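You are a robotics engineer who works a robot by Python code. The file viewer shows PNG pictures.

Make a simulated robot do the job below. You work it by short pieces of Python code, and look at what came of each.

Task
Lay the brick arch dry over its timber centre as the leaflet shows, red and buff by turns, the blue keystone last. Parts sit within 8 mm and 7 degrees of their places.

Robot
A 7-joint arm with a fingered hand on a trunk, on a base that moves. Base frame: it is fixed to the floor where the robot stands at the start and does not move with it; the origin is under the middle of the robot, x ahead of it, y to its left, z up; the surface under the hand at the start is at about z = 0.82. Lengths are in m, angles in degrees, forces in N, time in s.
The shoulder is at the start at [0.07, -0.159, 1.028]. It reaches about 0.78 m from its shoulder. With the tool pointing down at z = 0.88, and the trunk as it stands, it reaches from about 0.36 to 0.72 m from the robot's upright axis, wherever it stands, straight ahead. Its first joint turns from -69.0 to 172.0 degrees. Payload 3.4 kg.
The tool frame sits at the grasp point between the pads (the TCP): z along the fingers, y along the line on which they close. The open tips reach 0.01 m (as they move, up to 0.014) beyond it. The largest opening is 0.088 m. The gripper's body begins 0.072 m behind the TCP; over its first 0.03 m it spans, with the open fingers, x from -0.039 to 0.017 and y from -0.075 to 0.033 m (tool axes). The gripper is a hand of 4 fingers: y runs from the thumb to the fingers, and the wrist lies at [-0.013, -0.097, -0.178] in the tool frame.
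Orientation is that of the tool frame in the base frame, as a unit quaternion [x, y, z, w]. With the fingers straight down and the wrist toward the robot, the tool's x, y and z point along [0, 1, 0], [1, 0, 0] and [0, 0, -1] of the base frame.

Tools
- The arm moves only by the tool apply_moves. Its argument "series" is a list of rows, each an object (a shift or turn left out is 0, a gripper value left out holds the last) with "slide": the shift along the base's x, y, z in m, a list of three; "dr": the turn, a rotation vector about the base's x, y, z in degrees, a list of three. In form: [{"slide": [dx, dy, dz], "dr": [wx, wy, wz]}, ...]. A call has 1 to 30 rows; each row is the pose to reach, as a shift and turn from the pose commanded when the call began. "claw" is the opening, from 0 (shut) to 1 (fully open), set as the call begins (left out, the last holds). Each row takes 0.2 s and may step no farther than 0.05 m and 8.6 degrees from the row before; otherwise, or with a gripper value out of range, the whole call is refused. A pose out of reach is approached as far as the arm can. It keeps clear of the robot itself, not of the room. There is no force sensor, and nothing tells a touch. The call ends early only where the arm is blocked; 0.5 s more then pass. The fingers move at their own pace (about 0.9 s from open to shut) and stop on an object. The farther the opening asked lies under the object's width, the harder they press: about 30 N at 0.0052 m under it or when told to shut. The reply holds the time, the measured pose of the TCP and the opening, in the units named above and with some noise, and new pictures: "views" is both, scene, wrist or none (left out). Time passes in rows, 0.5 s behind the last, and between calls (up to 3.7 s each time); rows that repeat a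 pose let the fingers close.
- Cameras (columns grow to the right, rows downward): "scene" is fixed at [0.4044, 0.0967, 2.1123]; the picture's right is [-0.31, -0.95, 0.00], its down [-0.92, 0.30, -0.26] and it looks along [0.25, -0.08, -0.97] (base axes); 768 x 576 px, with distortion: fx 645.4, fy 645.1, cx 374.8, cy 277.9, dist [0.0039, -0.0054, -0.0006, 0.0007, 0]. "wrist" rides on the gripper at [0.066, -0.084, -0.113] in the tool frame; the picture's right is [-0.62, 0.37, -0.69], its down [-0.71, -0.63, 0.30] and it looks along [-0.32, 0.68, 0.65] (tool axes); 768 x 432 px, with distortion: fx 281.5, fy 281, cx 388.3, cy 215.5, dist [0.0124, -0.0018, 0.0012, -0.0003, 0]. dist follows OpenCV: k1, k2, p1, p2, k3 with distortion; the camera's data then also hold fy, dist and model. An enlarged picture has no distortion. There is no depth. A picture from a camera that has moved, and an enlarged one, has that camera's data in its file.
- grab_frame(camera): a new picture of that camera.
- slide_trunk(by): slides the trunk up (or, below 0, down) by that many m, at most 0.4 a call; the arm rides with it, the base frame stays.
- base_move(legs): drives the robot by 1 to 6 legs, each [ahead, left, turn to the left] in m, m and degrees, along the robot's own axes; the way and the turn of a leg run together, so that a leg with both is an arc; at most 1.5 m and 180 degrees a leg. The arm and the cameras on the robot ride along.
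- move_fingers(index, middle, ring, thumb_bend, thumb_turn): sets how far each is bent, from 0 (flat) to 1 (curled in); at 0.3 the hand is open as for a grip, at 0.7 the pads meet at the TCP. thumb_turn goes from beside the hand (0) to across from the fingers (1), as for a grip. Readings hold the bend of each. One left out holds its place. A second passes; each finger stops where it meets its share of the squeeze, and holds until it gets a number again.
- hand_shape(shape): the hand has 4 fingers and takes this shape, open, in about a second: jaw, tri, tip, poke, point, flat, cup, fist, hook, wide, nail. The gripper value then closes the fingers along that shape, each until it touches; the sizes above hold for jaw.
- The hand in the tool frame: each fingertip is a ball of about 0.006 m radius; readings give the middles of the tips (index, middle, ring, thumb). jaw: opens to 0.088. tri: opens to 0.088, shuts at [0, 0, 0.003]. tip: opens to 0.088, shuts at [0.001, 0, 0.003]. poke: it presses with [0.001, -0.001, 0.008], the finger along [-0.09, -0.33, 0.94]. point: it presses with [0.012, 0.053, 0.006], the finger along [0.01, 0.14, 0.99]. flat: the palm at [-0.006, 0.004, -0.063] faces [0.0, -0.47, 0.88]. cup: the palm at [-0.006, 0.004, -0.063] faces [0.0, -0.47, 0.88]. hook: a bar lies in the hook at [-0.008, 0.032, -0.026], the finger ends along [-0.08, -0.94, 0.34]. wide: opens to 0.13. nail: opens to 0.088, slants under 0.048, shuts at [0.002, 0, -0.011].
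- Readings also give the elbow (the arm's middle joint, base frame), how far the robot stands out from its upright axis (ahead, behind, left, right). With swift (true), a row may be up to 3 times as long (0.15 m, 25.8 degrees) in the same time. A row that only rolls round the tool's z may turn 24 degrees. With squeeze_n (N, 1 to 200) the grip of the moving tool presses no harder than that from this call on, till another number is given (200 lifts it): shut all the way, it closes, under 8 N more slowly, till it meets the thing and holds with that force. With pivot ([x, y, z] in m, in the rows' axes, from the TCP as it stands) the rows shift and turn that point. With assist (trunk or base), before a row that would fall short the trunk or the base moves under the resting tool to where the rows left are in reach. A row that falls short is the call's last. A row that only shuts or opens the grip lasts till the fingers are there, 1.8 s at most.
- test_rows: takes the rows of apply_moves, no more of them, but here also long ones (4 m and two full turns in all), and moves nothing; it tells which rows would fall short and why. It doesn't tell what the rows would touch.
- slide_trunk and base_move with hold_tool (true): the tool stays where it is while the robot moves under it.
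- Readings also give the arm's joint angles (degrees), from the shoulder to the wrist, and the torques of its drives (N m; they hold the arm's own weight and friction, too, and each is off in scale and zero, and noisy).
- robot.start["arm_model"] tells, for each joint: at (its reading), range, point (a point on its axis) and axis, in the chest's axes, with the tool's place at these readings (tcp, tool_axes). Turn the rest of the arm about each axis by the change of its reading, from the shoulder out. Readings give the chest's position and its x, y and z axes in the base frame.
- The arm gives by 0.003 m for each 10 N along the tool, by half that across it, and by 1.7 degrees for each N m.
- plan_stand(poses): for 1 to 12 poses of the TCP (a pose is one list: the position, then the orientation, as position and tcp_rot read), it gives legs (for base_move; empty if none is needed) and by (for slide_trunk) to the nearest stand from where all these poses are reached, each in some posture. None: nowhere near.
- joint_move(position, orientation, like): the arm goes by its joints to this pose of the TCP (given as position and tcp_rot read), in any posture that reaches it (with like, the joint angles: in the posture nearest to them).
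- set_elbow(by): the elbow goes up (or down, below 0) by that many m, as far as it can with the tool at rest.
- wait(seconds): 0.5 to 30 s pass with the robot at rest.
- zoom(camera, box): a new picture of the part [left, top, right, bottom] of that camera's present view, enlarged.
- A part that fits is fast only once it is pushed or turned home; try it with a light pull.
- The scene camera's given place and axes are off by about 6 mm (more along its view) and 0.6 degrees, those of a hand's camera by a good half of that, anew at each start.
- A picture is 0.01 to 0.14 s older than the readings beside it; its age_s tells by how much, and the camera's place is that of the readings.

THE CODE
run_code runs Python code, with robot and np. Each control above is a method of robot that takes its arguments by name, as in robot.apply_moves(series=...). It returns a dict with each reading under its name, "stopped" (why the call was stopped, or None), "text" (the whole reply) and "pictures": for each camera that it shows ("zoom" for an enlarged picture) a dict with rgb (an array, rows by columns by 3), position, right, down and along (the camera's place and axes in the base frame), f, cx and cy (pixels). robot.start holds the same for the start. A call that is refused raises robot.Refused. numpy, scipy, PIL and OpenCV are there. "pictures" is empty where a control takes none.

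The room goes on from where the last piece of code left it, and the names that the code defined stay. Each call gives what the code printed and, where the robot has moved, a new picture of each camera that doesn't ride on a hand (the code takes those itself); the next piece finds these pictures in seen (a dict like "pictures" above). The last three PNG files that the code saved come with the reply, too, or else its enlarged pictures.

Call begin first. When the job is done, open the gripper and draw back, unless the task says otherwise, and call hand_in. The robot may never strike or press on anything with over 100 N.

Request:
begin()

```text
The code runs in /workdir/runs/start0.
time: 0.0
position: [0.539, -0.1061, 1.162]
tcp_rot: [0.707, 0.707, 0.0, -0.001]
finger_gap: 0.0876
shape: jaw
bend: [0.3, 0.3, 0.3, 0.3, 0.97]
fingertips: [[0.0047, 0.049, 0.003], [-0.0089, 0.05, 0.0033], [-0.0232, 0.0498, 0.0003], [-0.0001, -0.0501, 0.0009]]
joint angles: [146.1, 30.7, 63.9, 75.5, 110.2, 79.2, -140.8]
joint torques: [9.31, -1.55, 3.81, -3.08, -0.17, -0.41, 0.05]
elbow: [0.2226, -0.2767, 1.2291]
trunk travel left (down, up): [-0.65, 0.19]
robot x, y, heading: [-0.0019, 0.0042, -0.1]
stands out: [0.603, 0.225, 0.226, 0.357]
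chest position: [0.0022, -0.0015, 1.0275]
chest axes: [[1.0, 0.0, -0.0006], [0.0, 1.0, 0.0011], [0.0006, -0.0011, 1.0]]
at 0 s; pictures: scene
```

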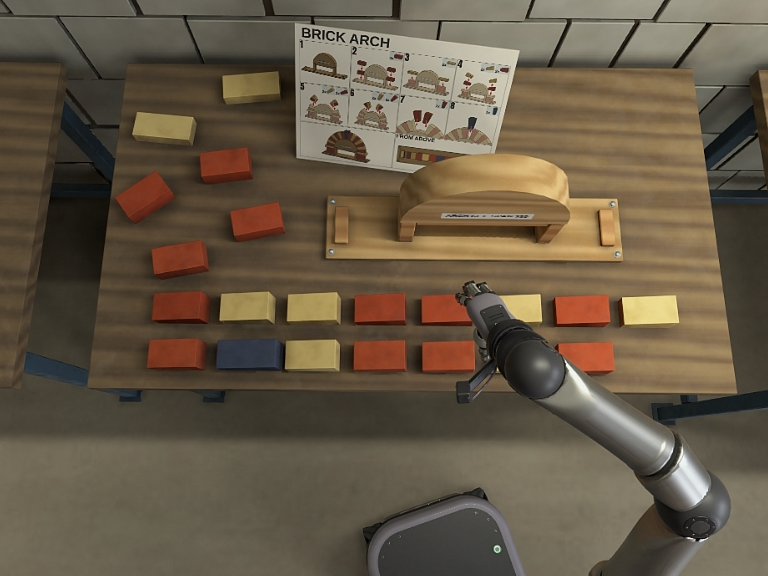

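```python
print(robot.start.keys())
print(robot.start['arm_model'])
r=robot.zoom(camera='scene',box=[285,15,530,185])
print(r['text'])
from PIL import Image
Image.fromarray(r['pictures']['zoom']['rgb']).save('a.png')
print({k:v for k,v in r['pictures']['zoom'].items() if k!='rgb'})
print({k:v for k,v in robot.start['pictures']['scene'].items() if k!='rgb'})
r=robot.grab_frame(camera='wrist')
Image.fromarray(r['pictures']['wrist']['rgb']).save('b.png')
print({k:v for k,v in r['pictures']['wrist'].items() if k!='rgb'})
```

```text
dict_keys(['stopped', 'text', 'time', 'position', 'tcp_rot', 'finger_gap', 'shape', 'bend', 'fingertips', 'joint angles', 'joint torques', 'elbow', 'trunk travel left (down, up)', 'robot x, y, heading', 'stands out', 'chest position', 'chest axes', 'pictures', 'arm_model'])
{'at': [146.09, 30.66, 63.86, 75.54, 110.19, 79.17, -140.8], 'range': [[-66.0, 170.0], [-23.0, 147.0], [-147.0, 147.0], [2.0, 144.0], [-164.0, 164.0], [-115.0, 115.0], [-172.0, 172.0]], 'point': [[0.0694, -0.0911, 0.0004], [0.0694, -0.1577, 0.0005], [0.1096, -0.2004, 0.0605], [0.2213, -0.2781, 0.2042], [0.2975, -0.2396, 0.2518], [0.4408, -0.1163, 0.313], [0.474, -0.1163, 0.2691]], 'axis': [[0.0, -1.0, 0.0011], [0.8302, -0.0006, -0.5574], [0.4795, -0.5093, 0.7147], [-0.6201, 0.3797, 0.6866], [0.721, 0.6207, 0.308], [-0.5042, 0.7749, -0.3812], [0.6022, -0.0009, -0.7983]], 'slides': [False, False, False, False, False, False, False], 'tcp': [0.5378, -0.1038, 0.1352], 'tool_axes': [[0.0004, 1.0, -0.0008], [1.0, -0.0004, 0.0005], [0.0005, -0.0008, -1.0]]}
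3.14 times; it has an f, cx and cy of its own
{'position': array([0.4044, 0.0967, 2.1123]), 'right': array([-0.306, -0.952,  0.   ]), 'down': array([-0.919 ,  0.2954, -0.2611]), 'along': array([ 0.2486, -0.0799, -0.9653]), 'f': 2024.3, 'cx': 281.5, 'cy': 845.5, 'age_s': 0.03}
{'position': array([0.4044, 0.0967, 2.1123]), 'right': array([-0.306, -0.952,  0.   ]), 'down': array([-0.919 ,  0.2954, -0.2611]), 'along': array([ 0.2486, -0.0799, -0.9653]), 'f': 645.4, 'cx': 374.8, 'cy': 277.9, 'fy': 645.1, 'dist': array([ 0.0039, -0.0054, -0.0006,  0.0007,  0.    ]), 'model': 'radial', 'age_s': 0.03}
{'position': array([ 0.4548, -0.0408,  1.2735]), 'right': array([ 0.3698, -0.6196,  0.6925]), 'down': array([-0.6292, -0.7153, -0.304 ]), 'along': array([ 0.6836, -0.3233, -0.6543]), 'f': 281.5, 'cx': 388.3, 'cy': 215.5, 'fy': 281.0, 'dist': array([ 0.0124, -0.0018,  0.0012, -0.0003,  0.    ]), 'model': 'radial', 'age_s': 0.043}
at 0 s; pictures: a.png, b.png
```

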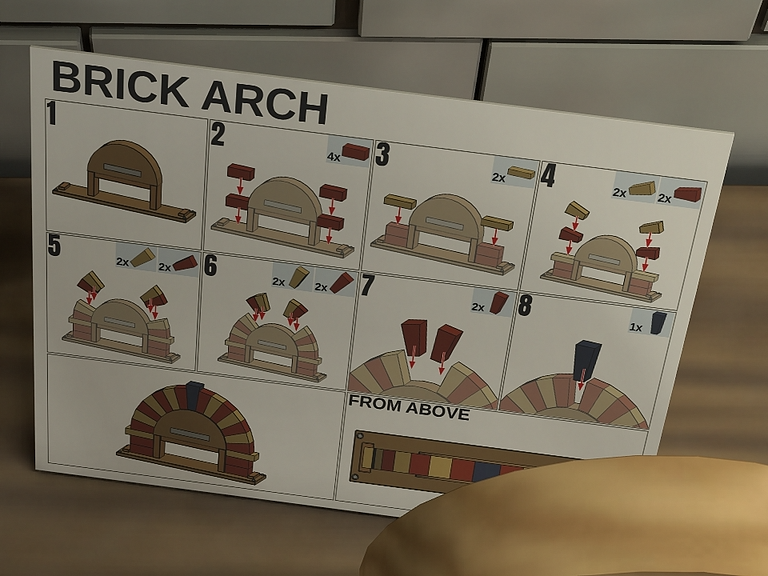

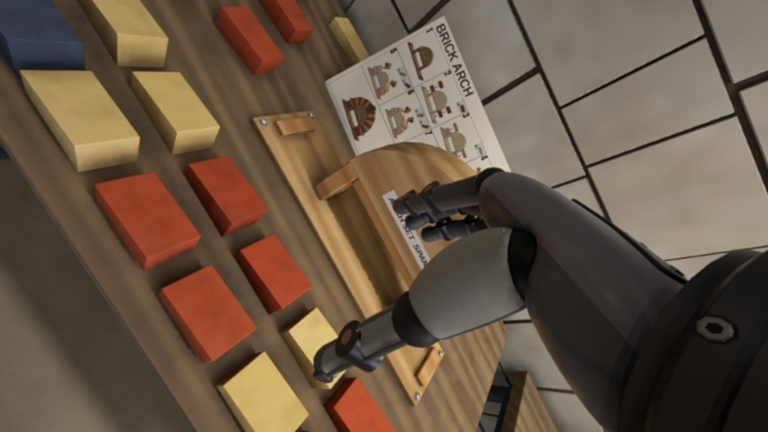

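```python
def Z(box,name,cam='scene'):
    r=robot.zoom(camera=cam,box=box)
    Image.fromarray(r['pictures']['zoom']['rgb']).save(name)
    return r['pictures']['zoom']
Z([295,40,415,130],'a.png');Z([395,50,515,140],'b.png');Z([295,100,455,185],'c.png')
```

```text
at 0 s; pictures: a.png, b.png, c.png
```

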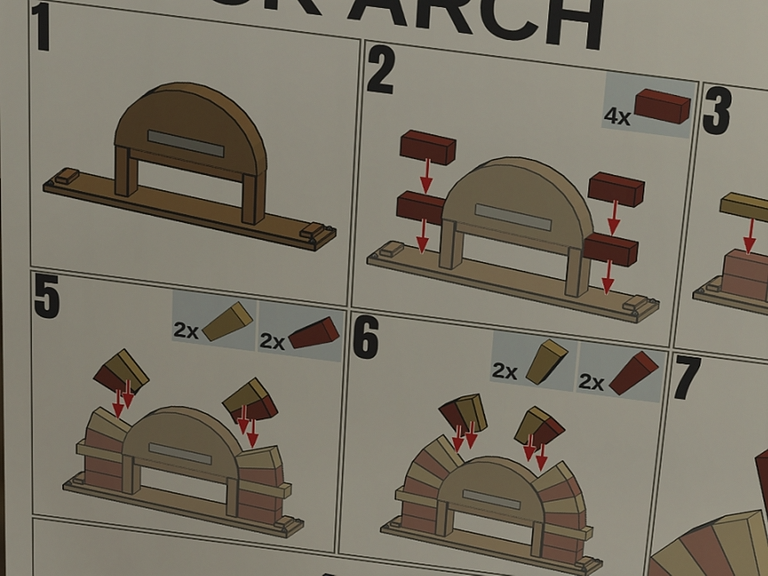

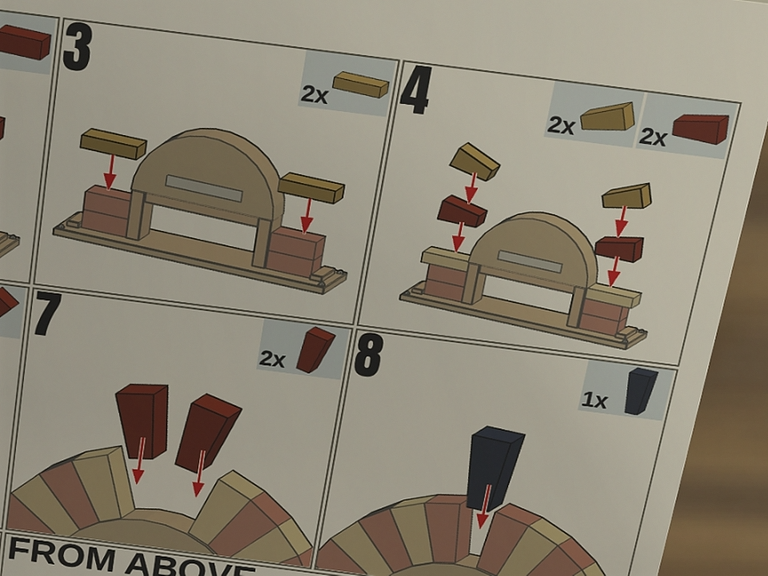

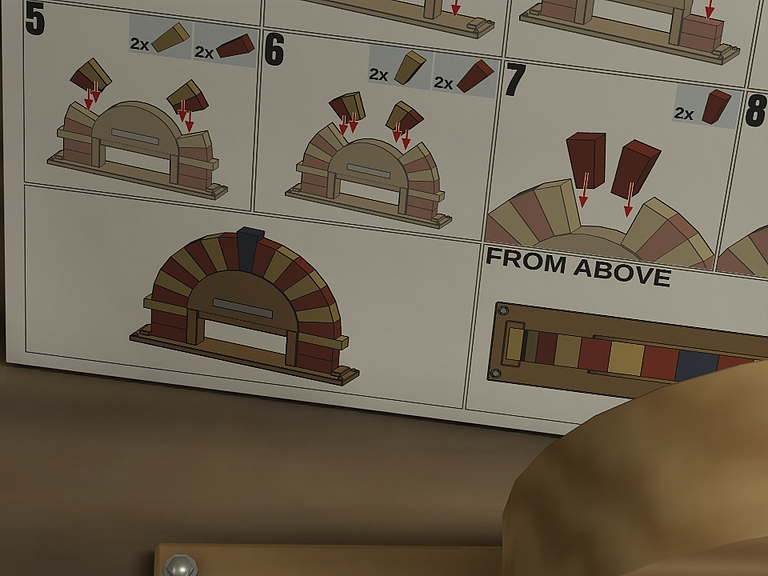

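```python
Z([100,55,320,285],'a.png');Z([135,265,355,395],'b.png');Z([310,140,640,290],'c.png')
```

```text
at 0 s; pictures: a.png, b.png, c.png
```

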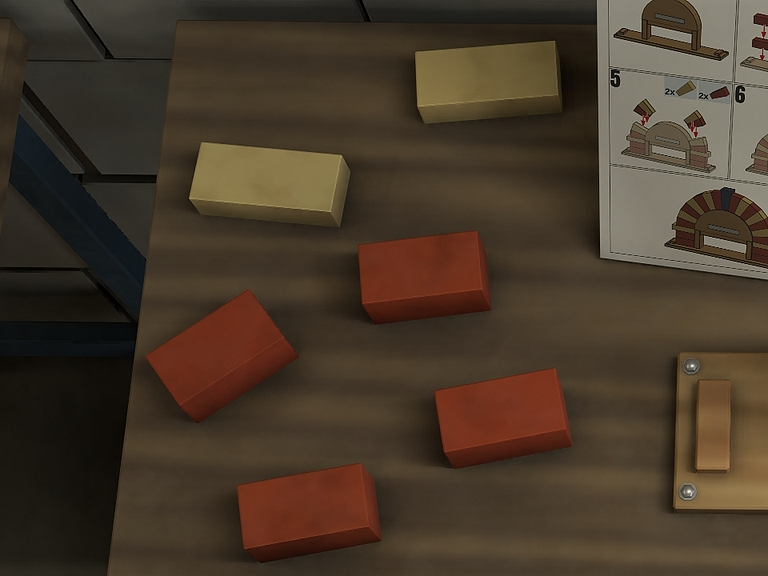

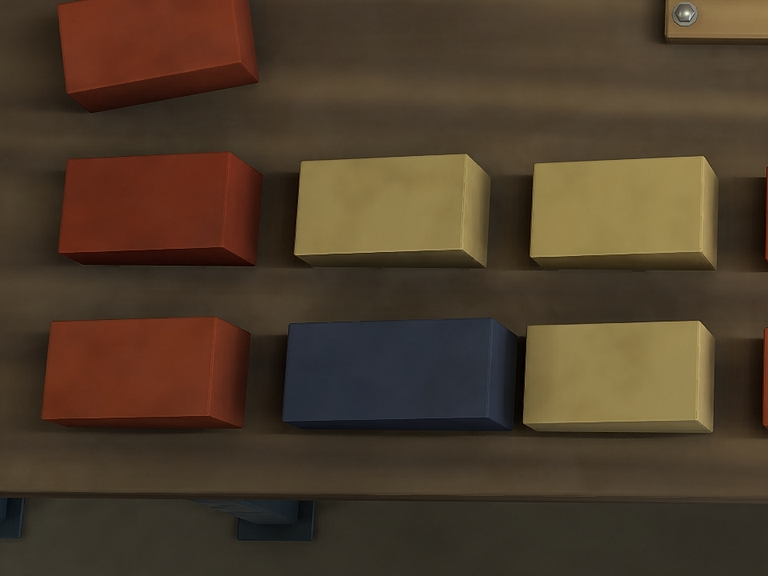

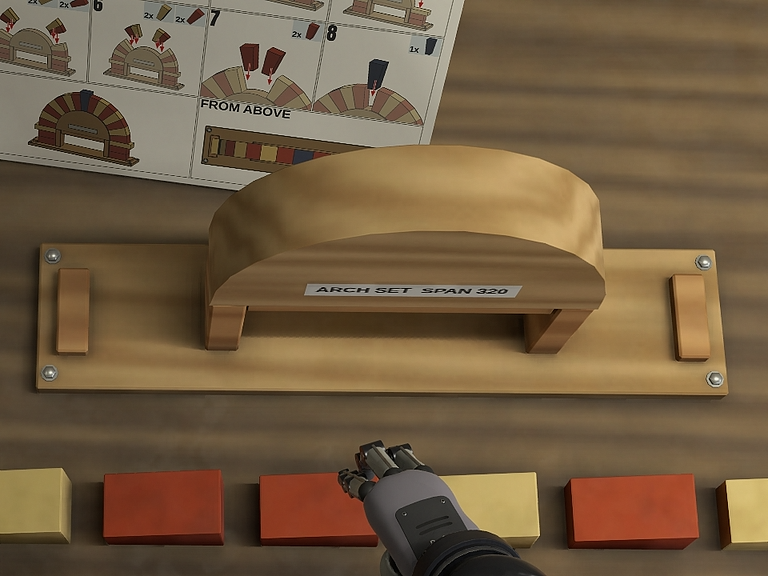

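```python
import time, cv2
from scipy.spatial.transform import Rotation as Rot
np.set_printoptions(precision=4,suppress=True,linewidth=150)
S0=robot.start['pictures']['scene']
def ray(p,uv):
    uv=np.atleast_2d(np.array(uv,float))
    if 'dist' in p and p.get('dist') is not None:
        K=np.array([[p['f'],0,p['cx']],[0,p.get('fy',p['f']),p['cy']],[0,0,1]])
        n=cv2.undistortPoints(uv.reshape(-1,1,2),K,np.array(p['dist'],float)).reshape(-1,2)
    else:
        n=(uv-[p['cx'],p['cy']])/p['f']
    d=n[:,:1]*p['right']+n[:,1:]*p['down']+p['along']
    return d
def onz(p,uv,z):
    d=ray(p,uv); t=(z-p['position'][2])/d[:,2]
    return p['position']+d*t[:,None]
def proj(p,X):
    X=np.atleast_2d(np.array(X,float))-p['position']
    M=np.array([p['right'],p['down'],p['along']]).T
    c=np.linalg.solve(M,X.T).T
    x=c[:,0]/c[:,2];y=c[:,1]/c[:,2]
    if 'dist' in p and p.get('dist') is not None:
        k1,k2,p1,p2,k3=p['dist'];r2=x*x+y*y;rad=1+k1*r2+k2*r2**2+k3*r2**3
        x,y=x*rad+2*p1*x*y+p2*(r2+2*x*x),y*rad+p1*(r2+2*y*y)+2*p2*x*y
    return np.c_[x*p['f']+p['cx'],y*p.get('fy',p['f'])+p['cy']]
a=np.radians(-17.82)
Vv=np.array([np.cos(a),np.sin(a),0]);Uu=np.array([np.sin(a),-np.cos(a),0])
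def uvw(X):
    X=np.atleast_2d(X);return np.c_[X@Uu,X@Vv,X[:,2]]
for n,pt,z in [('tbl',[(89,388),(736,392),(693,69),(128,64)],0.82),('plate',[(325,259),(622,261),(618,198),(327,196)],0.835),('bricks',[(178,306),(649,309),(175,353),(585,355),(250,86),(163,127),(143,193)],0.86),('leaf',[(296,170),(420,183)],0.82)]:
    X=onz(S0,pt,z);print(n);print(np.c_[X,uvw(X)])
print(robot.start['text'])
```

```text
tbl
[[ 0.6951  0.5988  0.82   -0.7828  0.4785  0.82  ]
 [ 0.2959 -0.6182  0.82    0.498   0.4709  0.82  ]
 [ 0.9838 -0.8475  0.82    0.5057  1.1959  0.82  ]
 [ 1.3897  0.3706  0.82   -0.7781  1.2096  0.82  ]]
plate
[[ 0.8034  0.0766  0.835  -0.3188  0.7414  0.835 ]
 [ 0.6116 -0.5053  0.835   0.2939  0.7369  0.835 ]
 [ 0.7426 -0.5531  0.835   0.2993  0.8763  0.835 ]
 [ 0.9359  0.0325  0.835  -0.3173  0.8811  0.835 ]]
bricks
[[ 0.7914  0.3831  0.86   -0.6069  0.6362  0.86  ]
 [ 0.4997 -0.5046  0.86    0.3275  0.6301  0.86  ]
 [ 0.7016  0.4103  0.86   -0.6053  0.5424  0.86  ]
 [ 0.4537 -0.3486  0.86    0.1931  0.5386  0.86  ]
 [ 1.224   0.1198  0.86   -0.4886  1.1286  0.86  ]
 [ 1.1852  0.3231  0.86   -0.6703  1.0295  0.86  ]
 [ 1.0492  0.397   0.86   -0.699   0.8774  0.86  ]]
leaf
[[ 1.0208  0.0784  0.82   -0.387   0.9479  0.82  ]
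 [ 0.9095 -0.1681  0.82   -0.1183  0.9174  0.82  ]]
time: 0.0
position: [0.539, -0.1061, 1.162]
tcp_rot: [0.707, 0.707, 0.0, -0.001]
finger_gap: 0.0876
shape: jaw
bend: [0.3, 0.3, 0.3, 0.3, 0.97]
fingertips: [[0.0047, 0.049, 0.003], [-0.0089, 0.05, 0.0033], [-0.0232, 0.0498, 0.0003], [-0.0001, -0.0501, 0.0009]]
joint angles: [146.1, 30.7, 63.9, 75.5, 110.2, 79.2, -140.8]
joint torques: [9.31, -1.55, 3.81, -3.08, -0.17, -0.41, 0.05]
elbow: [0.2226, -0.2767, 1.2291]
trunk travel left (down, up): [-0.65, 0.19]
robot x, y, heading: [-0.0019, 0.0042, -0.1]
stands out: [0.603, 0.225, 0.226, 0.357]
chest position: [0.0022, -0.0015, 1.0275]
chest axes: [[1.0, 0.0, -0.0006], [0.0, 1.0, 0.0011], [0.0006, -0.0011, 1.0]]
at 0 s; pictures: none, as the robot has not moved
```

```python
r=robot.base_move(legs=[[-0.22,0,0],[0,0,-17.8]])
print(r['text'])
```

```text
time: 2.7
position: [0.2694, -0.2605, 1.1621]
tcp_rot: [0.805, 0.593, 0.0, -0.002]
finger_gap: 0.0876
shape: jaw
bend: [0.3, 0.3, 0.3, 0.3, 0.97]
fingertips: [[0.0047, 0.049, 0.003], [-0.0089, 0.05, 0.0033], [-0.0232, 0.0498, 0.0003], [-0.0001, -0.0501, 0.0009]]
joint angles: [146.1, 30.6, 63.9, 75.4, 110.3, 79.2, -140.8]
joint torques: [9.41, -0.76, 3.62, -2.9, -0.21, -0.34, -0.01]
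elbow: [-0.0837, -0.3346, 1.2302]
trunk travel left (down, up): [-0.65, 0.19]
robot x, y, heading: [-0.2119, -0.0038, -17.2]
stands out: [0.603, 0.253, 0.26, 0.356]
chest position: [-0.2124, -0.0013, 1.0268]
chest axes: [[0.9553, -0.2956, -0.0008], [0.2956, 0.9553, 0.0008], [0.0005, -0.001, 1.0]]
at 3 s; pictures: scene
```

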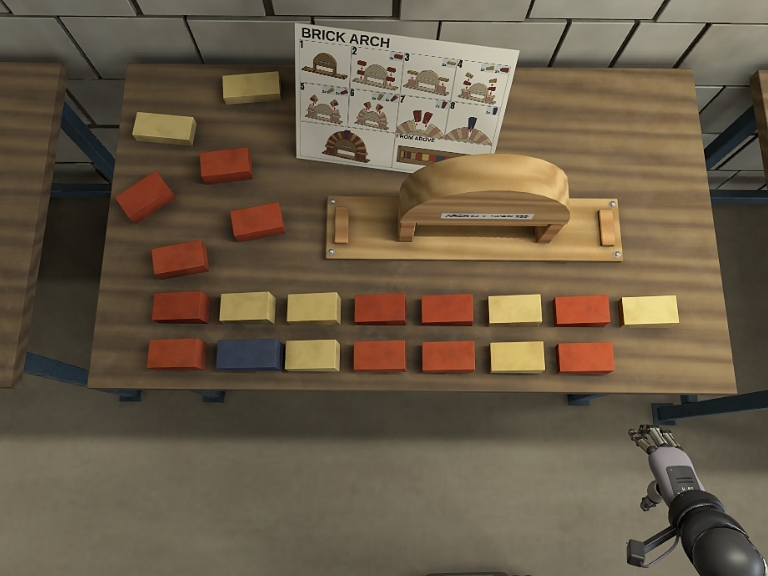

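```python
import pickle
S1=seen['scene']
z1=Z([340,275,490,387],'a.png');z2=Z([475,275,625,387],'b.png');z3=Z([545,275,695,387],'c.png')
```

```text
at 3 s; pictures: a.png, b.png, c.png
```

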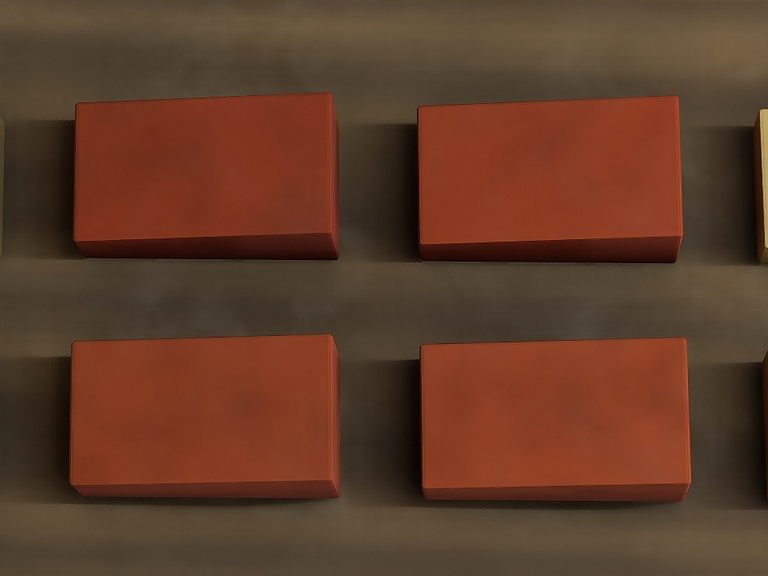

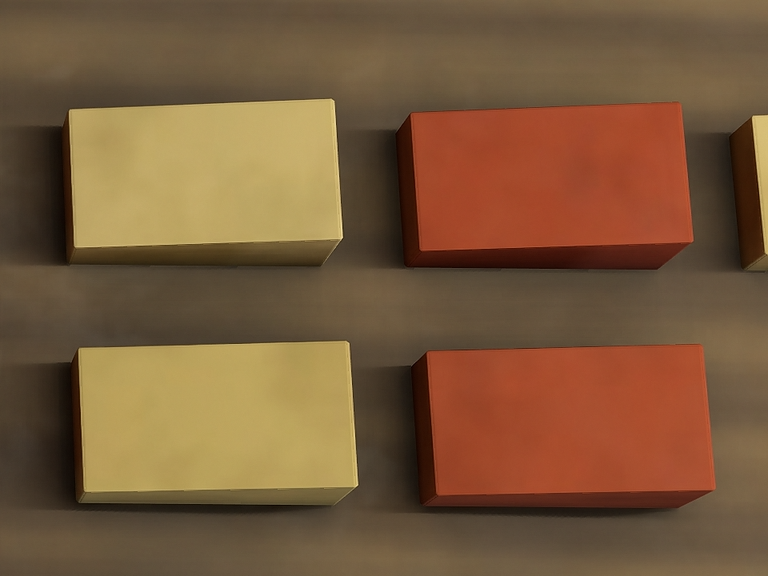

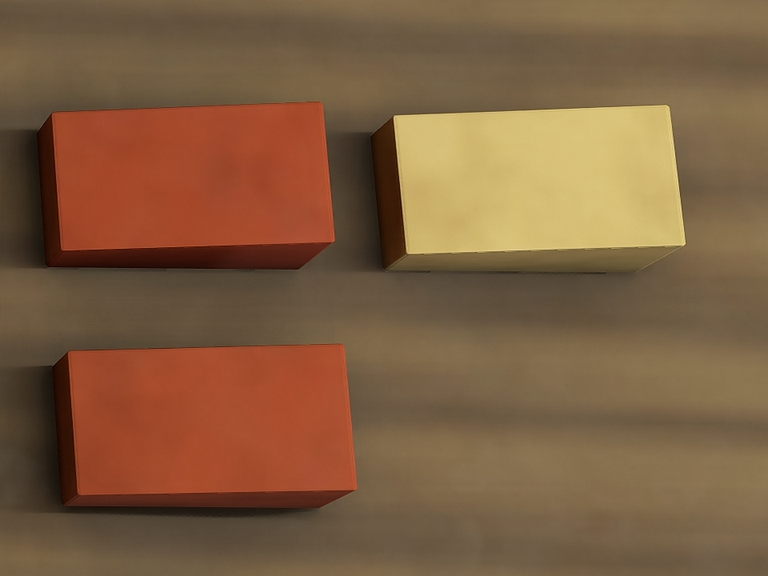

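```python
AM=robot.start['arm_model']
q0=np.array(AM['at']);JP=np.array(AM['point']);JA=np.array(AM['axis']);JA/=np.linalg.norm(JA,axis=1)[:,None]
JR=np.array(AM['range'])
T0p=np.array(AM['tcp']);T0R=Rot.from_matrix(np.array(AM['tool_axes']).T).as_matrix()
def rodr(a,t):
    K=np.array([[0,-a[2],a[1]],[a[2],0,-a[0]],[-a[1],a[0],0]]);return np.eye(3)+np.sin(t)*K+(1-np.cos(t))*K@K
def fk(q):
    R=np.eye(3);p=np.zeros(3);P=[];A=[]
    d=np.radians(np.array(q)-q0)
    for i in range(7):
        P.append(R@JP[i]+p);A.append(R@JA[i])
        Ri=rodr(JA[i],d[i]);pi=JP[i]-Ri@JP[i]
        p=R@pi+p;R=R@Ri
    return R@T0p+p,R@T0R,np.array(P),np.array(A)
def ik(p,R,q,it=60,marg=4):
    q=np.array(q,float)
    lo=JR[:,0]+marg;hi=JR[:,1]-marg
    for k in range(it):
        pp,RR,P,A=fk(q)
        e=np.r_[p-pp,0.25*Rot.from_matrix(R@RR.T).as_rotvec()]
        if np.linalg.norm(e)<2e-4: return q,True
        J=np.vstack([np.cross(A,pp-P).T,0.25*A.T])
        w=np.ones(7)
        for _ in range(3):
            Jw=J*w
            dq=np.degrees(Jw.T@np.linalg.solve(Jw@Jw.T+1e-4*np.eye(6),e))*w
            bad=((q<=lo)&(dq<0))|((q>=hi)&(dq>0))
            if not bad.any():break
            w[bad]=0
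        m=np.abs(dq).max()
        if m>20:dq*=20/m
        q=np.clip(q+dq,lo,hi)
    return q,False
# tool orientation relative to a frame with heading hd: yaw about z, tilt about the tool's y
Rdown=np.array([[0,1,0],[1,0,0],[0,0,-1.]]).T
def Rz(d):return Rot.from_euler('z',d,degrees=True).as_matrix()
def Rx(d):return Rot.from_euler('x',d,degrees=True).as_matrix()
def Ry(d):return Rot.from_euler('y',d,degrees=True).as_matrix()
rng=np.random.default_rng(0)
def margin(q):return np.minimum(q-JR[:,0],JR[:,1]-q).min()
def anyik(p,R,n=12):
    out=[]
    for k in range(n):
        qs=q0 if k==0 else JR[:,0]+(JR[:,1]-JR[:,0])*rng.uniform(.15,.85,7)
        q,ok=ik(p,R,qs,40)
        if ok:out.append(q)
    return out
t=time.time()
for zc in [1.03,1.2]:
  for (x,y) in [(0.4,-0.15),(0.4,0.1),(0.5,-0.15),(0.35,-0.4)]:
    s=''
    for yaw in range(-180,180,30):
        sol=anyik(np.array([x,y,0.845-zc]),Rz(yaw)@Rdown,6)
        s+=f' {yaw}:{max([margin(q) for q in sol]):.0f}' if sol else f' {yaw}:-'
    print(zc,x,y,s)
print(time.time()-t)
```

```text
1.03 0.4 -0.15  -180:16 -150:24 -120:30 -90:24 -60:12 -30:- 0:- 30:6 60:17 90:20 120:40 150:16
1.03 0.4 0.1  -180:17 -150:5 -120:5 -90:4 -60:12 -30:13 0:25 30:21 60:25 90:18 120:46 150:17
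1.03 0.5 -0.15  -180:11 -150:14 -120:21 -90:30 -60:36 -30:26 0:24 30:22 60:31 90:29 120:38 150:22
1.03 0.35 -0.4  -180:24 -150:14 -120:25 -90:17 -60:8 -30:11 0:9 30:31 60:27 90:19 120:20 150:11
1.2 0.4 -0.15  -180:21 -150:37 -120:38 -90:35 -60:24 -30:16 0:14 30:19 60:28 90:40 120:51 150:42
1.2 0.4 0.1  -180:17 -150:8 -120:4 -90:4 -60:5 -30:17 0:28 30:32 60:36 90:19 120:42 150:17
1.2 0.5 -0.15  -180:18 -150:25 -120:32 -90:35 -60:42 -30:37 0:35 30:40 60:52 90:47 120:47 150:14
1.2 0.35 -0.4  -180:36 -150:37 -120:39 -90:28 -60:22 -30:23 0:29 30:23 60:51 90:45 120:28 150:17
4.217334985733032
at 3 s; pictures: none, as the robot has not moved
```

```python
ST={}
def upd(r):
    for k,v in r.items():
        if k not in('pictures',): ST[k]=v
    if r.get('stopped'): print('STOPPED:',r['stopped'])
    return r
def show():
    p=np.array(ST['position']);b=ST['robot x, y, heading']
    print('tcp uvz',uvw(p)[0],'gap',ST['finger_gap'],'q',ST['joint angles'],'base uv',uvw([b[0],b[1],0])[0][:2],b[2],'chestz',ST['chest position'][2])
upd(robot.slide_trunk(by=0.16))
r=upd(robot.base_move(legs=[[0.33,0.05,-0.6]]))
show();print(r['text'])
r=robot.grab_frame(camera='wrist');Image.fromarray(r['pictures']['wrist']['rgb']).save('a.png')
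print(r.keys());print(r['text'])
```

```text
tcp uvz [0.1239 0.6673 1.3219] gap 0.0876 q [146.1, 30.5, 63.8, 75.2, 110.4, 79.3, -141.0] base uv [0.0157 0.127 ] -18.2 chestz 1.1867
time: 7.8
position: [0.5974, -0.3222, 1.3219]
tcp_rot: [0.81, 0.587, 0.0, -0.002]
finger_gap: 0.0876
shape: jaw
bend: [0.3, 0.3, 0.3, 0.3, 0.97]
fingertips: [[0.0047, 0.049, 0.003], [-0.0089, 0.05, 0.0033], [-0.0232, 0.0498, 0.0003], [-0.0001, -0.0501, 0.0009]]
joint angles: [146.1, 30.5, 63.8, 75.2, 110.4, 79.3, -141.0]
joint torques: [9.42, -1.74, 3.94, -3.07, -0.18, -0.33, 0.01]
elbow: [0.2391, -0.3861, 1.3918]
trunk travel left (down, up): [-0.809, 0.031]
robot x, y, heading: [0.1161, -0.0538, -18.2]
stands out: [0.604, 0.252, 0.259, 0.356]
chest position: [0.1178, -0.0533, 1.1867]
chest axes: [[0.9504, -0.3109, -0.0013], [0.3109, 0.9504, 0.001], [0.001, -0.0014, 1.0]]
dict_keys(['stopped', 'text', 'taken', 'pictures'])
taken
at 8 s; pictures: scene, a.png
```

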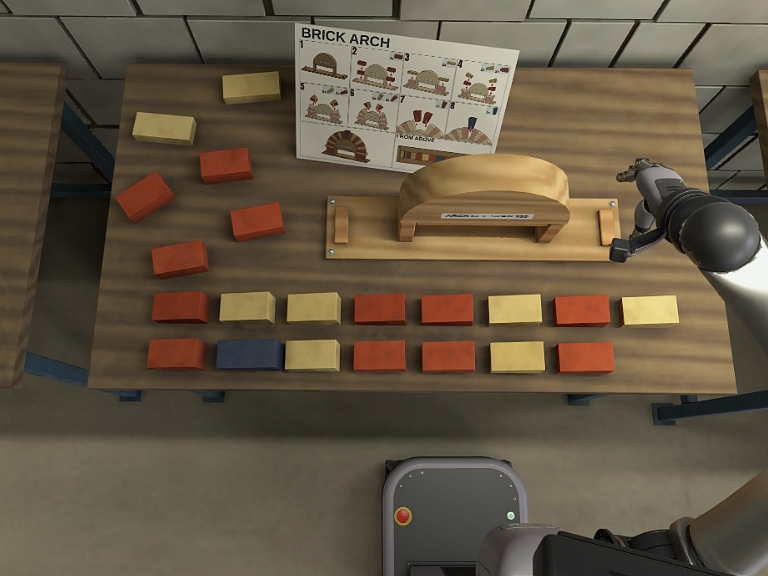

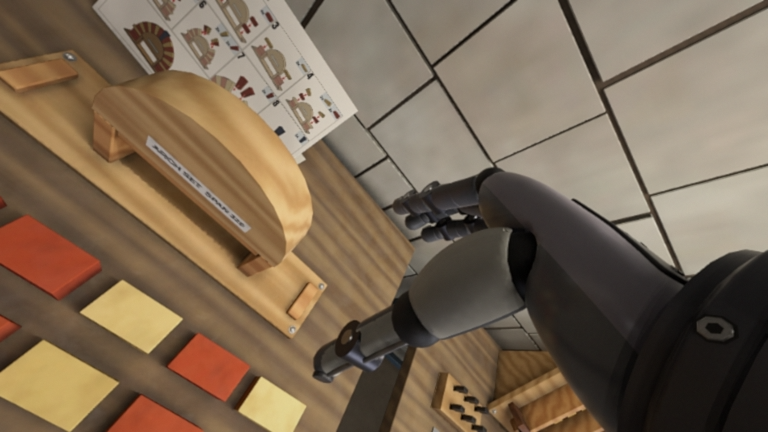

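```python
HD=-17.82
RT=np.array([Uu,Vv,[0,0,1]]).T   # table(u,v,z)->base
def W(u,v,z):return RT@np.array([u,v,z],float)
def TR(yaw=0,tilt=0,pitch=0):
    # tool orientation; tilt: about table v axis, + = hand leans to the right(+u) ; pitch: + = fingers point forward
    return Rz(HD)@Rx(tilt)@Rz(yaw)@Ry(-pitch)@Rdown
def cur():
    return np.array(ST['position']),Rot.from_quat(ST['tcp_rot']).as_matrix()
P=[];Q=[];B=[];JJ=[]
for i in range(12):
    r=upd(robot.wait(seconds=0.5));P.append(r['position']);Q.append(r['tcp_rot']);B.append(r['robot x, y, heading']);JJ.append(r['joint angles'])
print(np.std(P,0),np.std(Q,0),np.std(B,0),np.std(JJ,0)); print(np.mean(P,0),np.mean(B,0),Q[:3])
def chest():
    return np.array(ST['chest position']),Rot.from_matrix(np.array(ST['chest axes']).T).as_matrix()
cp,cR=chest();pp,RR,_,_=fk(ST['joint angles']);print(cp+cR@pp,ST['position'])
print(TR(),cur()[1],TR(0,30)[:,2]@Uu)
tiles0=[]
for x in range(100,700,110):
    for y in range(50,390,85):
        r=robot.zoom(camera='scene',box=[x,y,x+144,y+108]);tiles0.append(r['pictures']['zoom'])
print(len(tiles0),tiles0[0]['f'],tiles0[0]['cx'],tiles0[0]['cy'],tiles0[0]['rgb'].shape)
Image.fromarray(tiles0[14]['rgb']).save('a.png')
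```

```text
[0.0001 0.     0.0001] [0. 0. 0. 0.] [0. 0. 0.] [0.0276 0.     0.     0.     0.     0.     0.    ]
[ 0.5969 -0.3222  1.3216] [  0.1163  -0.0538 -18.2   ] [[0.81, 0.587, 0.0, -0.002], [0.81, 0.587, 0.0, -0.002], [0.81, 0.587, 0.0, -0.002]]
[ 0.5955 -0.3203  1.3225] [0.5969, -0.3222, 1.3216]
[[ 0.306  0.952  0.   ]
 [ 0.952 -0.306  0.   ]
 [ 0.     0.    -1.   ]] [[ 0.3113  0.9503 -0.0023]
 [ 0.9503 -0.3113  0.0032]
 [ 0.0023 -0.0032 -1.    ]] -0.4999999999999999
Traceback (most recent call last):
  File "code9", line 20, in <module>
    r=robot.zoom(camera='scene',box=[x,y,x+144,y+108]);tiles0.append(r['pictures']['zoom'])
Refused: 794 is not a number from 0 to 768
at 14 s; pictures: scene, 048_zoom.png, 049_zoom.png, 050_zoom.png
```

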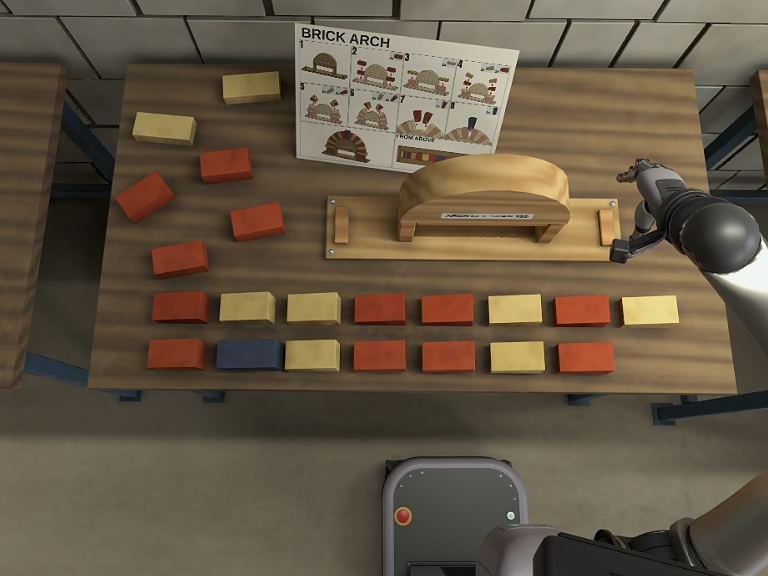

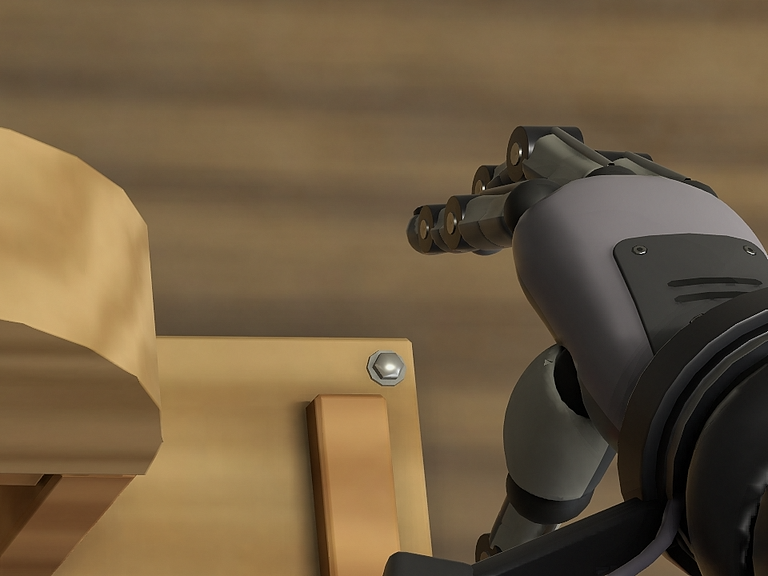

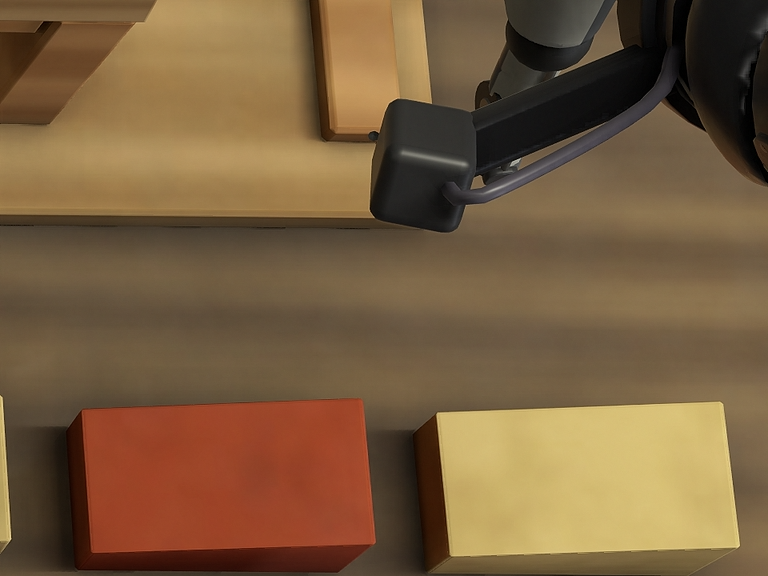

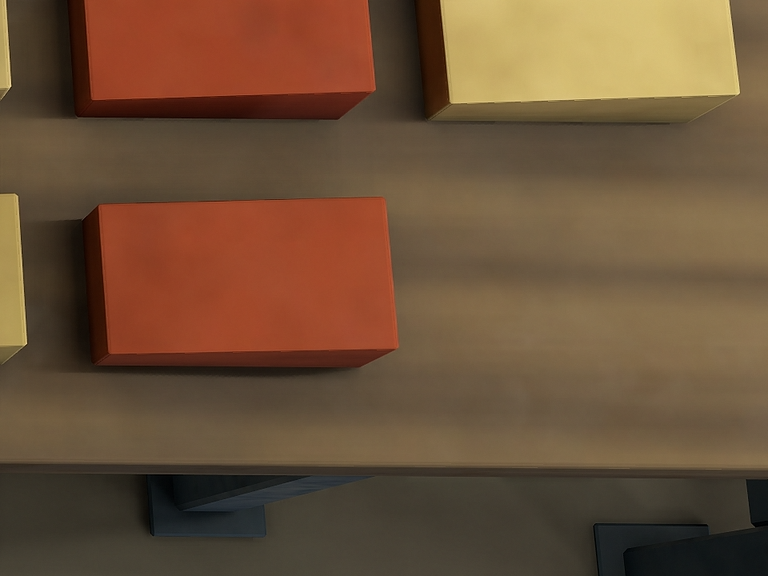

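```python
from scipy.spatial.transform import Slerp
def mkrows(way,step=0.03,astep=6.0,ease=True):
    # way: list of (p,R) absolute; returns list of absolute poses
    p0,R0=cur();out=[]
    for (p1,R1) in way:
        rv=Rot.from_matrix(R1@R0.T).as_rotvec();ang=np.degrees(np.linalg.norm(rv));d=np.linalg.norm(p1-p0)
        n=max(1,int(np.ceil(max(d/step,ang/astep)*(1.3 if ease else 1))))
        for k in range(1,n+1):
            s=k/n
            if ease: s=0.5*s+0.5*(3*s*s-2*s**3)
            out.append((p0+(p1-p0)*s,Rot.from_rotvec(rv*s).as_matrix()@R0))
        p0,R0=p1,R1
    return out
def torows(poses):
    p0,R0=cur()
    return [{'slide':[float(x) for x in (p-p0)],'dr':[float(x) for x in np.degrees(Rot.from_matrix(R@R0.T).as_rotvec())]} for p,R in poses]
def run(poses,**kw):
    i=0;r=None
    while i<len(poses):
        R0=cur()[1];j=i
        while j<len(poses) and j-i<30 and np.degrees(Rot.from_matrix(poses[j][1]@R0.T).magnitude())<120: j+=1
        r=upd(robot.apply_moves(series=torows(poses[i:j]),**kw));i=j
        if r.get('stopped'): print(r['text']);raise RuntimeError('stopped')
        e=np.linalg.norm(cur()[0]-poses[j-1][0])
        if e>0.008: print(r['text']);raise RuntimeError('off by %.3f'%e)
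    return r
def go(p,R,step=0.03,astep=6.0,**kw):
    return run(mkrows([(np.array(p),R)],step,astep),**kw)
def test(way):
    return robot.test_rows(series=torows(way))
def wpic(name=None):
    r=robot.grab_frame(camera='wrist');p=dict(r['pictures']['wrist']);p['tcp']=cur()
    if name:Image.fromarray(p['rgb']).save(name)
    return p
CAL=[]
poses=[(W(0.12,0.58,1.2),TR(0)),(W(0.1,0.52,1.05),TR(0,0,-15)),(W(-0.1,0.55,1.05),TR(30,0,-10)),(W(-0.2,0.6,1.05),TR(60,0,0)),(W(-0.1,0.62,1.08),TR(90,0,0))]
print(test(poses)['text'])
```

```text
would fall short: row 5 (row 5: joint 7 at its end (1 is at the shoulder); short by 0.076 m and 21.0 degrees; another posture of the arm reaches the last pose; with assist the robot looks for a place from which the rows are in reach)
fingertips at the last pose, as now bent (base frame): [[0.63, -0.044, 1.079], [0.644, -0.047, 1.078], [0.657, -0.052, 1.081], [0.605, -0.14, 1.079]]
at 14 s; pictures: scene
```

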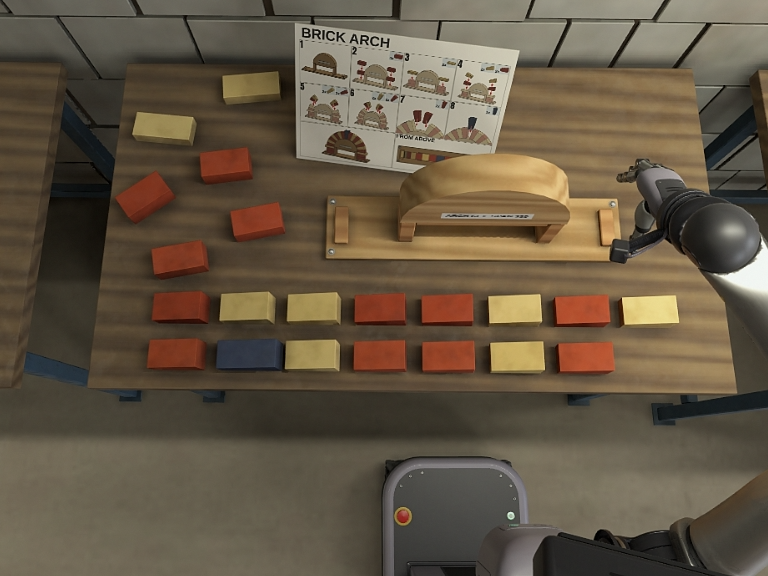

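```python
def ikw(p,R,q,it=60,marg=2,cp=None,cR=None):
    if cp is None: cp,cR=chest()
    return ik(cR.T@(p-cp),cR.T@R,q,it,marg)
def elbow_w(q,cp=None,cR=None):
    if cp is None: cp,cR=chest()
    return cp+cR@fk(q)[2][3]
qc=np.array(ST['joint angles'])
for qs in [qc,qc*[1,1,1,1,1,-1,1]+[0,0,0,0,-180,0,180]]:
  for sg in [1,-1]:
    q=qs.copy()
    for z in np.linspace(1.32,0.95,8): q,ok=ikw(W(0.0,0.6,z),TR(0),q)
    for yaw in range(0,211,10):
        q,ok=ikw(W(0.0,0.6,0.95),TR(sg*yaw),q)
        if yaw%30==0 or not ok: print(sg*yaw,q.round(0),ok,uvw(elbow_w(q))[0].round(2))
        if not ok:break
    print()
```

```text
0 [125.  12.  42. 116.  62.  49. -65.] True [0.21 0.43 1.33]
30 [128.  18.  36. 116.  53.  26. -87.] True [0.24 0.43 1.33]
60 [ 132.   10.   23.  109.   51.   -8. -106.] True [0.21 0.42 1.35]
90 [ 129.    4.   18.   95.   37.  -36. -113.] True [0.18 0.43 1.34]
120 [ 122.   -1.   18.   79.   24.  -59. -123.] True [0.16 0.45 1.31]
150 [ 115.   -6.   20.   64.   11.  -79. -138.] True [0.14 0.46 1.28]
180 [ 110.  -13.   21.   53.   -1.  -92. -156.] True [0.1  0.46 1.26]
210 [ 107.  -11.   37.   53.  -30.  -99. -170.] True [0.11 0.46 1.24]

0 [125.  12.  42. 116.  62.  49. -65.] True [0.21 0.43 1.33]
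-30 [122.   4.  46. 108.  79.  66. -48.] True [0.17 0.44 1.32]
-60 [118.  -2.  49.  94.  97.  80. -35.] True [0.14 0.45 1.3 ]
-90 [112.  -6.  49.  78. 112.  91. -21.] True [0.12 0.46 1.27]
-120 [106.  -8.  49.  63. 125. 100.  -5.] True [0.12 0.46 1.25]
-150 [102.  -6.  50.  53. 137. 103.  15.] True [0.12 0.47 1.23]
-180 [101.   0.  51.  53. 149.  97.  38.] True [0.15 0.47 1.22]
-210 [104.  10.  50.  64. 157.  80.  61.] True [0.2  0.47 1.24]

0 [ 125.   12.   42.  116. -118.  -49.  115.] True [0.21 0.43 1.33]
30 [ 128.   18.   36.  116. -127.  -26.   93.] True [0.24 0.43 1.33]
60 [ 132.   10.   23.  109. -129.    8.   74.] True [0.21 0.42 1.35]
90 [ 129.    4.   18.   95. -143.   36.   67.] True [0.18 0.43 1.34]
120 [ 122.   -0.   18.   79. -157.   59.   57.] True [0.16 0.45 1.31]
150 [ 116.  -10.   14.   64. -162.   80.   39.] True [0.12 0.46 1.28]
180 [ 113.  -21.    3.   54. -162.   93.   14.] False [0.07 0.45 1.26]

0 [ 125.   12.   42.  116. -118.  -49.  115.] True [0.21 0.43 1.33]
-30 [ 122.    4.   46.  108. -101.  -66.  132.] True [0.17 0.44 1.32]
-60 [118.  -2.  49.  94. -83. -80. 145.] True [0.14 0.45 1.3 ]
-90 [112.  -6.  49.  78. -68. -91. 159.] True [0.12 0.46 1.27]
-120 [113. -14.  36.  63. -41. -93. 170.] True [0.09 0.45 1.27]
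-140 [114. -21.  17.  56. -14. -93. 170.] False [0.07 0.44 1.27]
at 14 s; pictures: none, as the robot has not moved
```

```python
poses=[(W(0.12,0.58,1.2),TR(0)),(W(0.1,0.52,1.05),TR(0,0,-15)),(W(-0.1,0.55,1.02),TR(30,0,-10)),(W(-0.15,0.6,1.0),TR(60,0,0)),(W(0.0,0.58,0.98),TR(0,20,0)),(W(0.1,0.58,0.98),TR(0,-25,0))]
print(test(poses)['text'])
for p,R in poses:
    go(p,R);upd(robot.wait(seconds=0.5));show()
    CAL.append(wpic())
def sheet(ims,name,cols=2,scale=1):
    h,w=ims[0].shape[:2];rows=(len(ims)+cols-1)//cols
    S=np.zeros((h*rows,w*cols,3),np.uint8)
    for i,im in enumerate(ims):S[(i//cols)*h:(i//cols)*h+im.shape[0],(i%cols)*w:(i%cols)*w+im.shape[1]]=im[:h,:w]
    if scale!=1:S=cv2.resize(S,None,fx=scale,fy=scale,interpolation=cv2.INTER_AREA)
    Image.fromarray(S).save(name)
sheet([c['rgb'] for c in CAL],'a.png')
```

```text
every row is in reach
fingertips at the last pose, as now bent (base frame): [[0.569, -0.282, 0.977], [0.566, -0.295, 0.982], [0.562, -0.305, 0.99], [0.473, -0.255, 0.979]]
tcp uvz [0.1169 0.5787 1.203 ] gap 0.0876 q [152.0, 47.5, 57.9, 117.0, 99.5, 70.8, -117.1] base uv [0.0156 0.1272] -18.2 chestz 1.1863
tcp uvz [0.1003 0.5197 1.0484] gap 0.0876 q [140.4, 45.7, 49.3, 131.1, 92.9, 63.1, -102.8] base uv [0.0156 0.1272] -18.2 chestz 1.1863
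tcp uvz [-0.0979  0.5489  1.0194] gap 0.0876 q [123.6, 11.7, 62.5, 108.8, 89.9, 49.7, -112.2] base uv [0.0156 0.1272] -18.2 chestz 1.1863
tcp uvz [-0.1505  0.601   0.9996] gap 0.0876 q [109.3, 10.8, 66.4, 93.4, 92.9, 34.8, -154.9] base uv [0.0156 0.1272] -18.2 chestz 1.1863
tcp uvz [-0.0002  0.5797  0.982 ] gap 0.0876 q [109.8, 40.5, 60.9, 127.0, 48.5, 52.7, -68.9] base uv [0.0156 0.1272] -18.2 chestz 1.1866
tcp uvz [0.0974 0.5786 0.9786] gap 0.0876 q [120.3, 26.2, 51.6, 124.1, 62.1, 80.2, -88.3] base uv [0.0156 0.1272] -18.2 chestz 1.1863
at 33 s; pictures: scene, a.png
```

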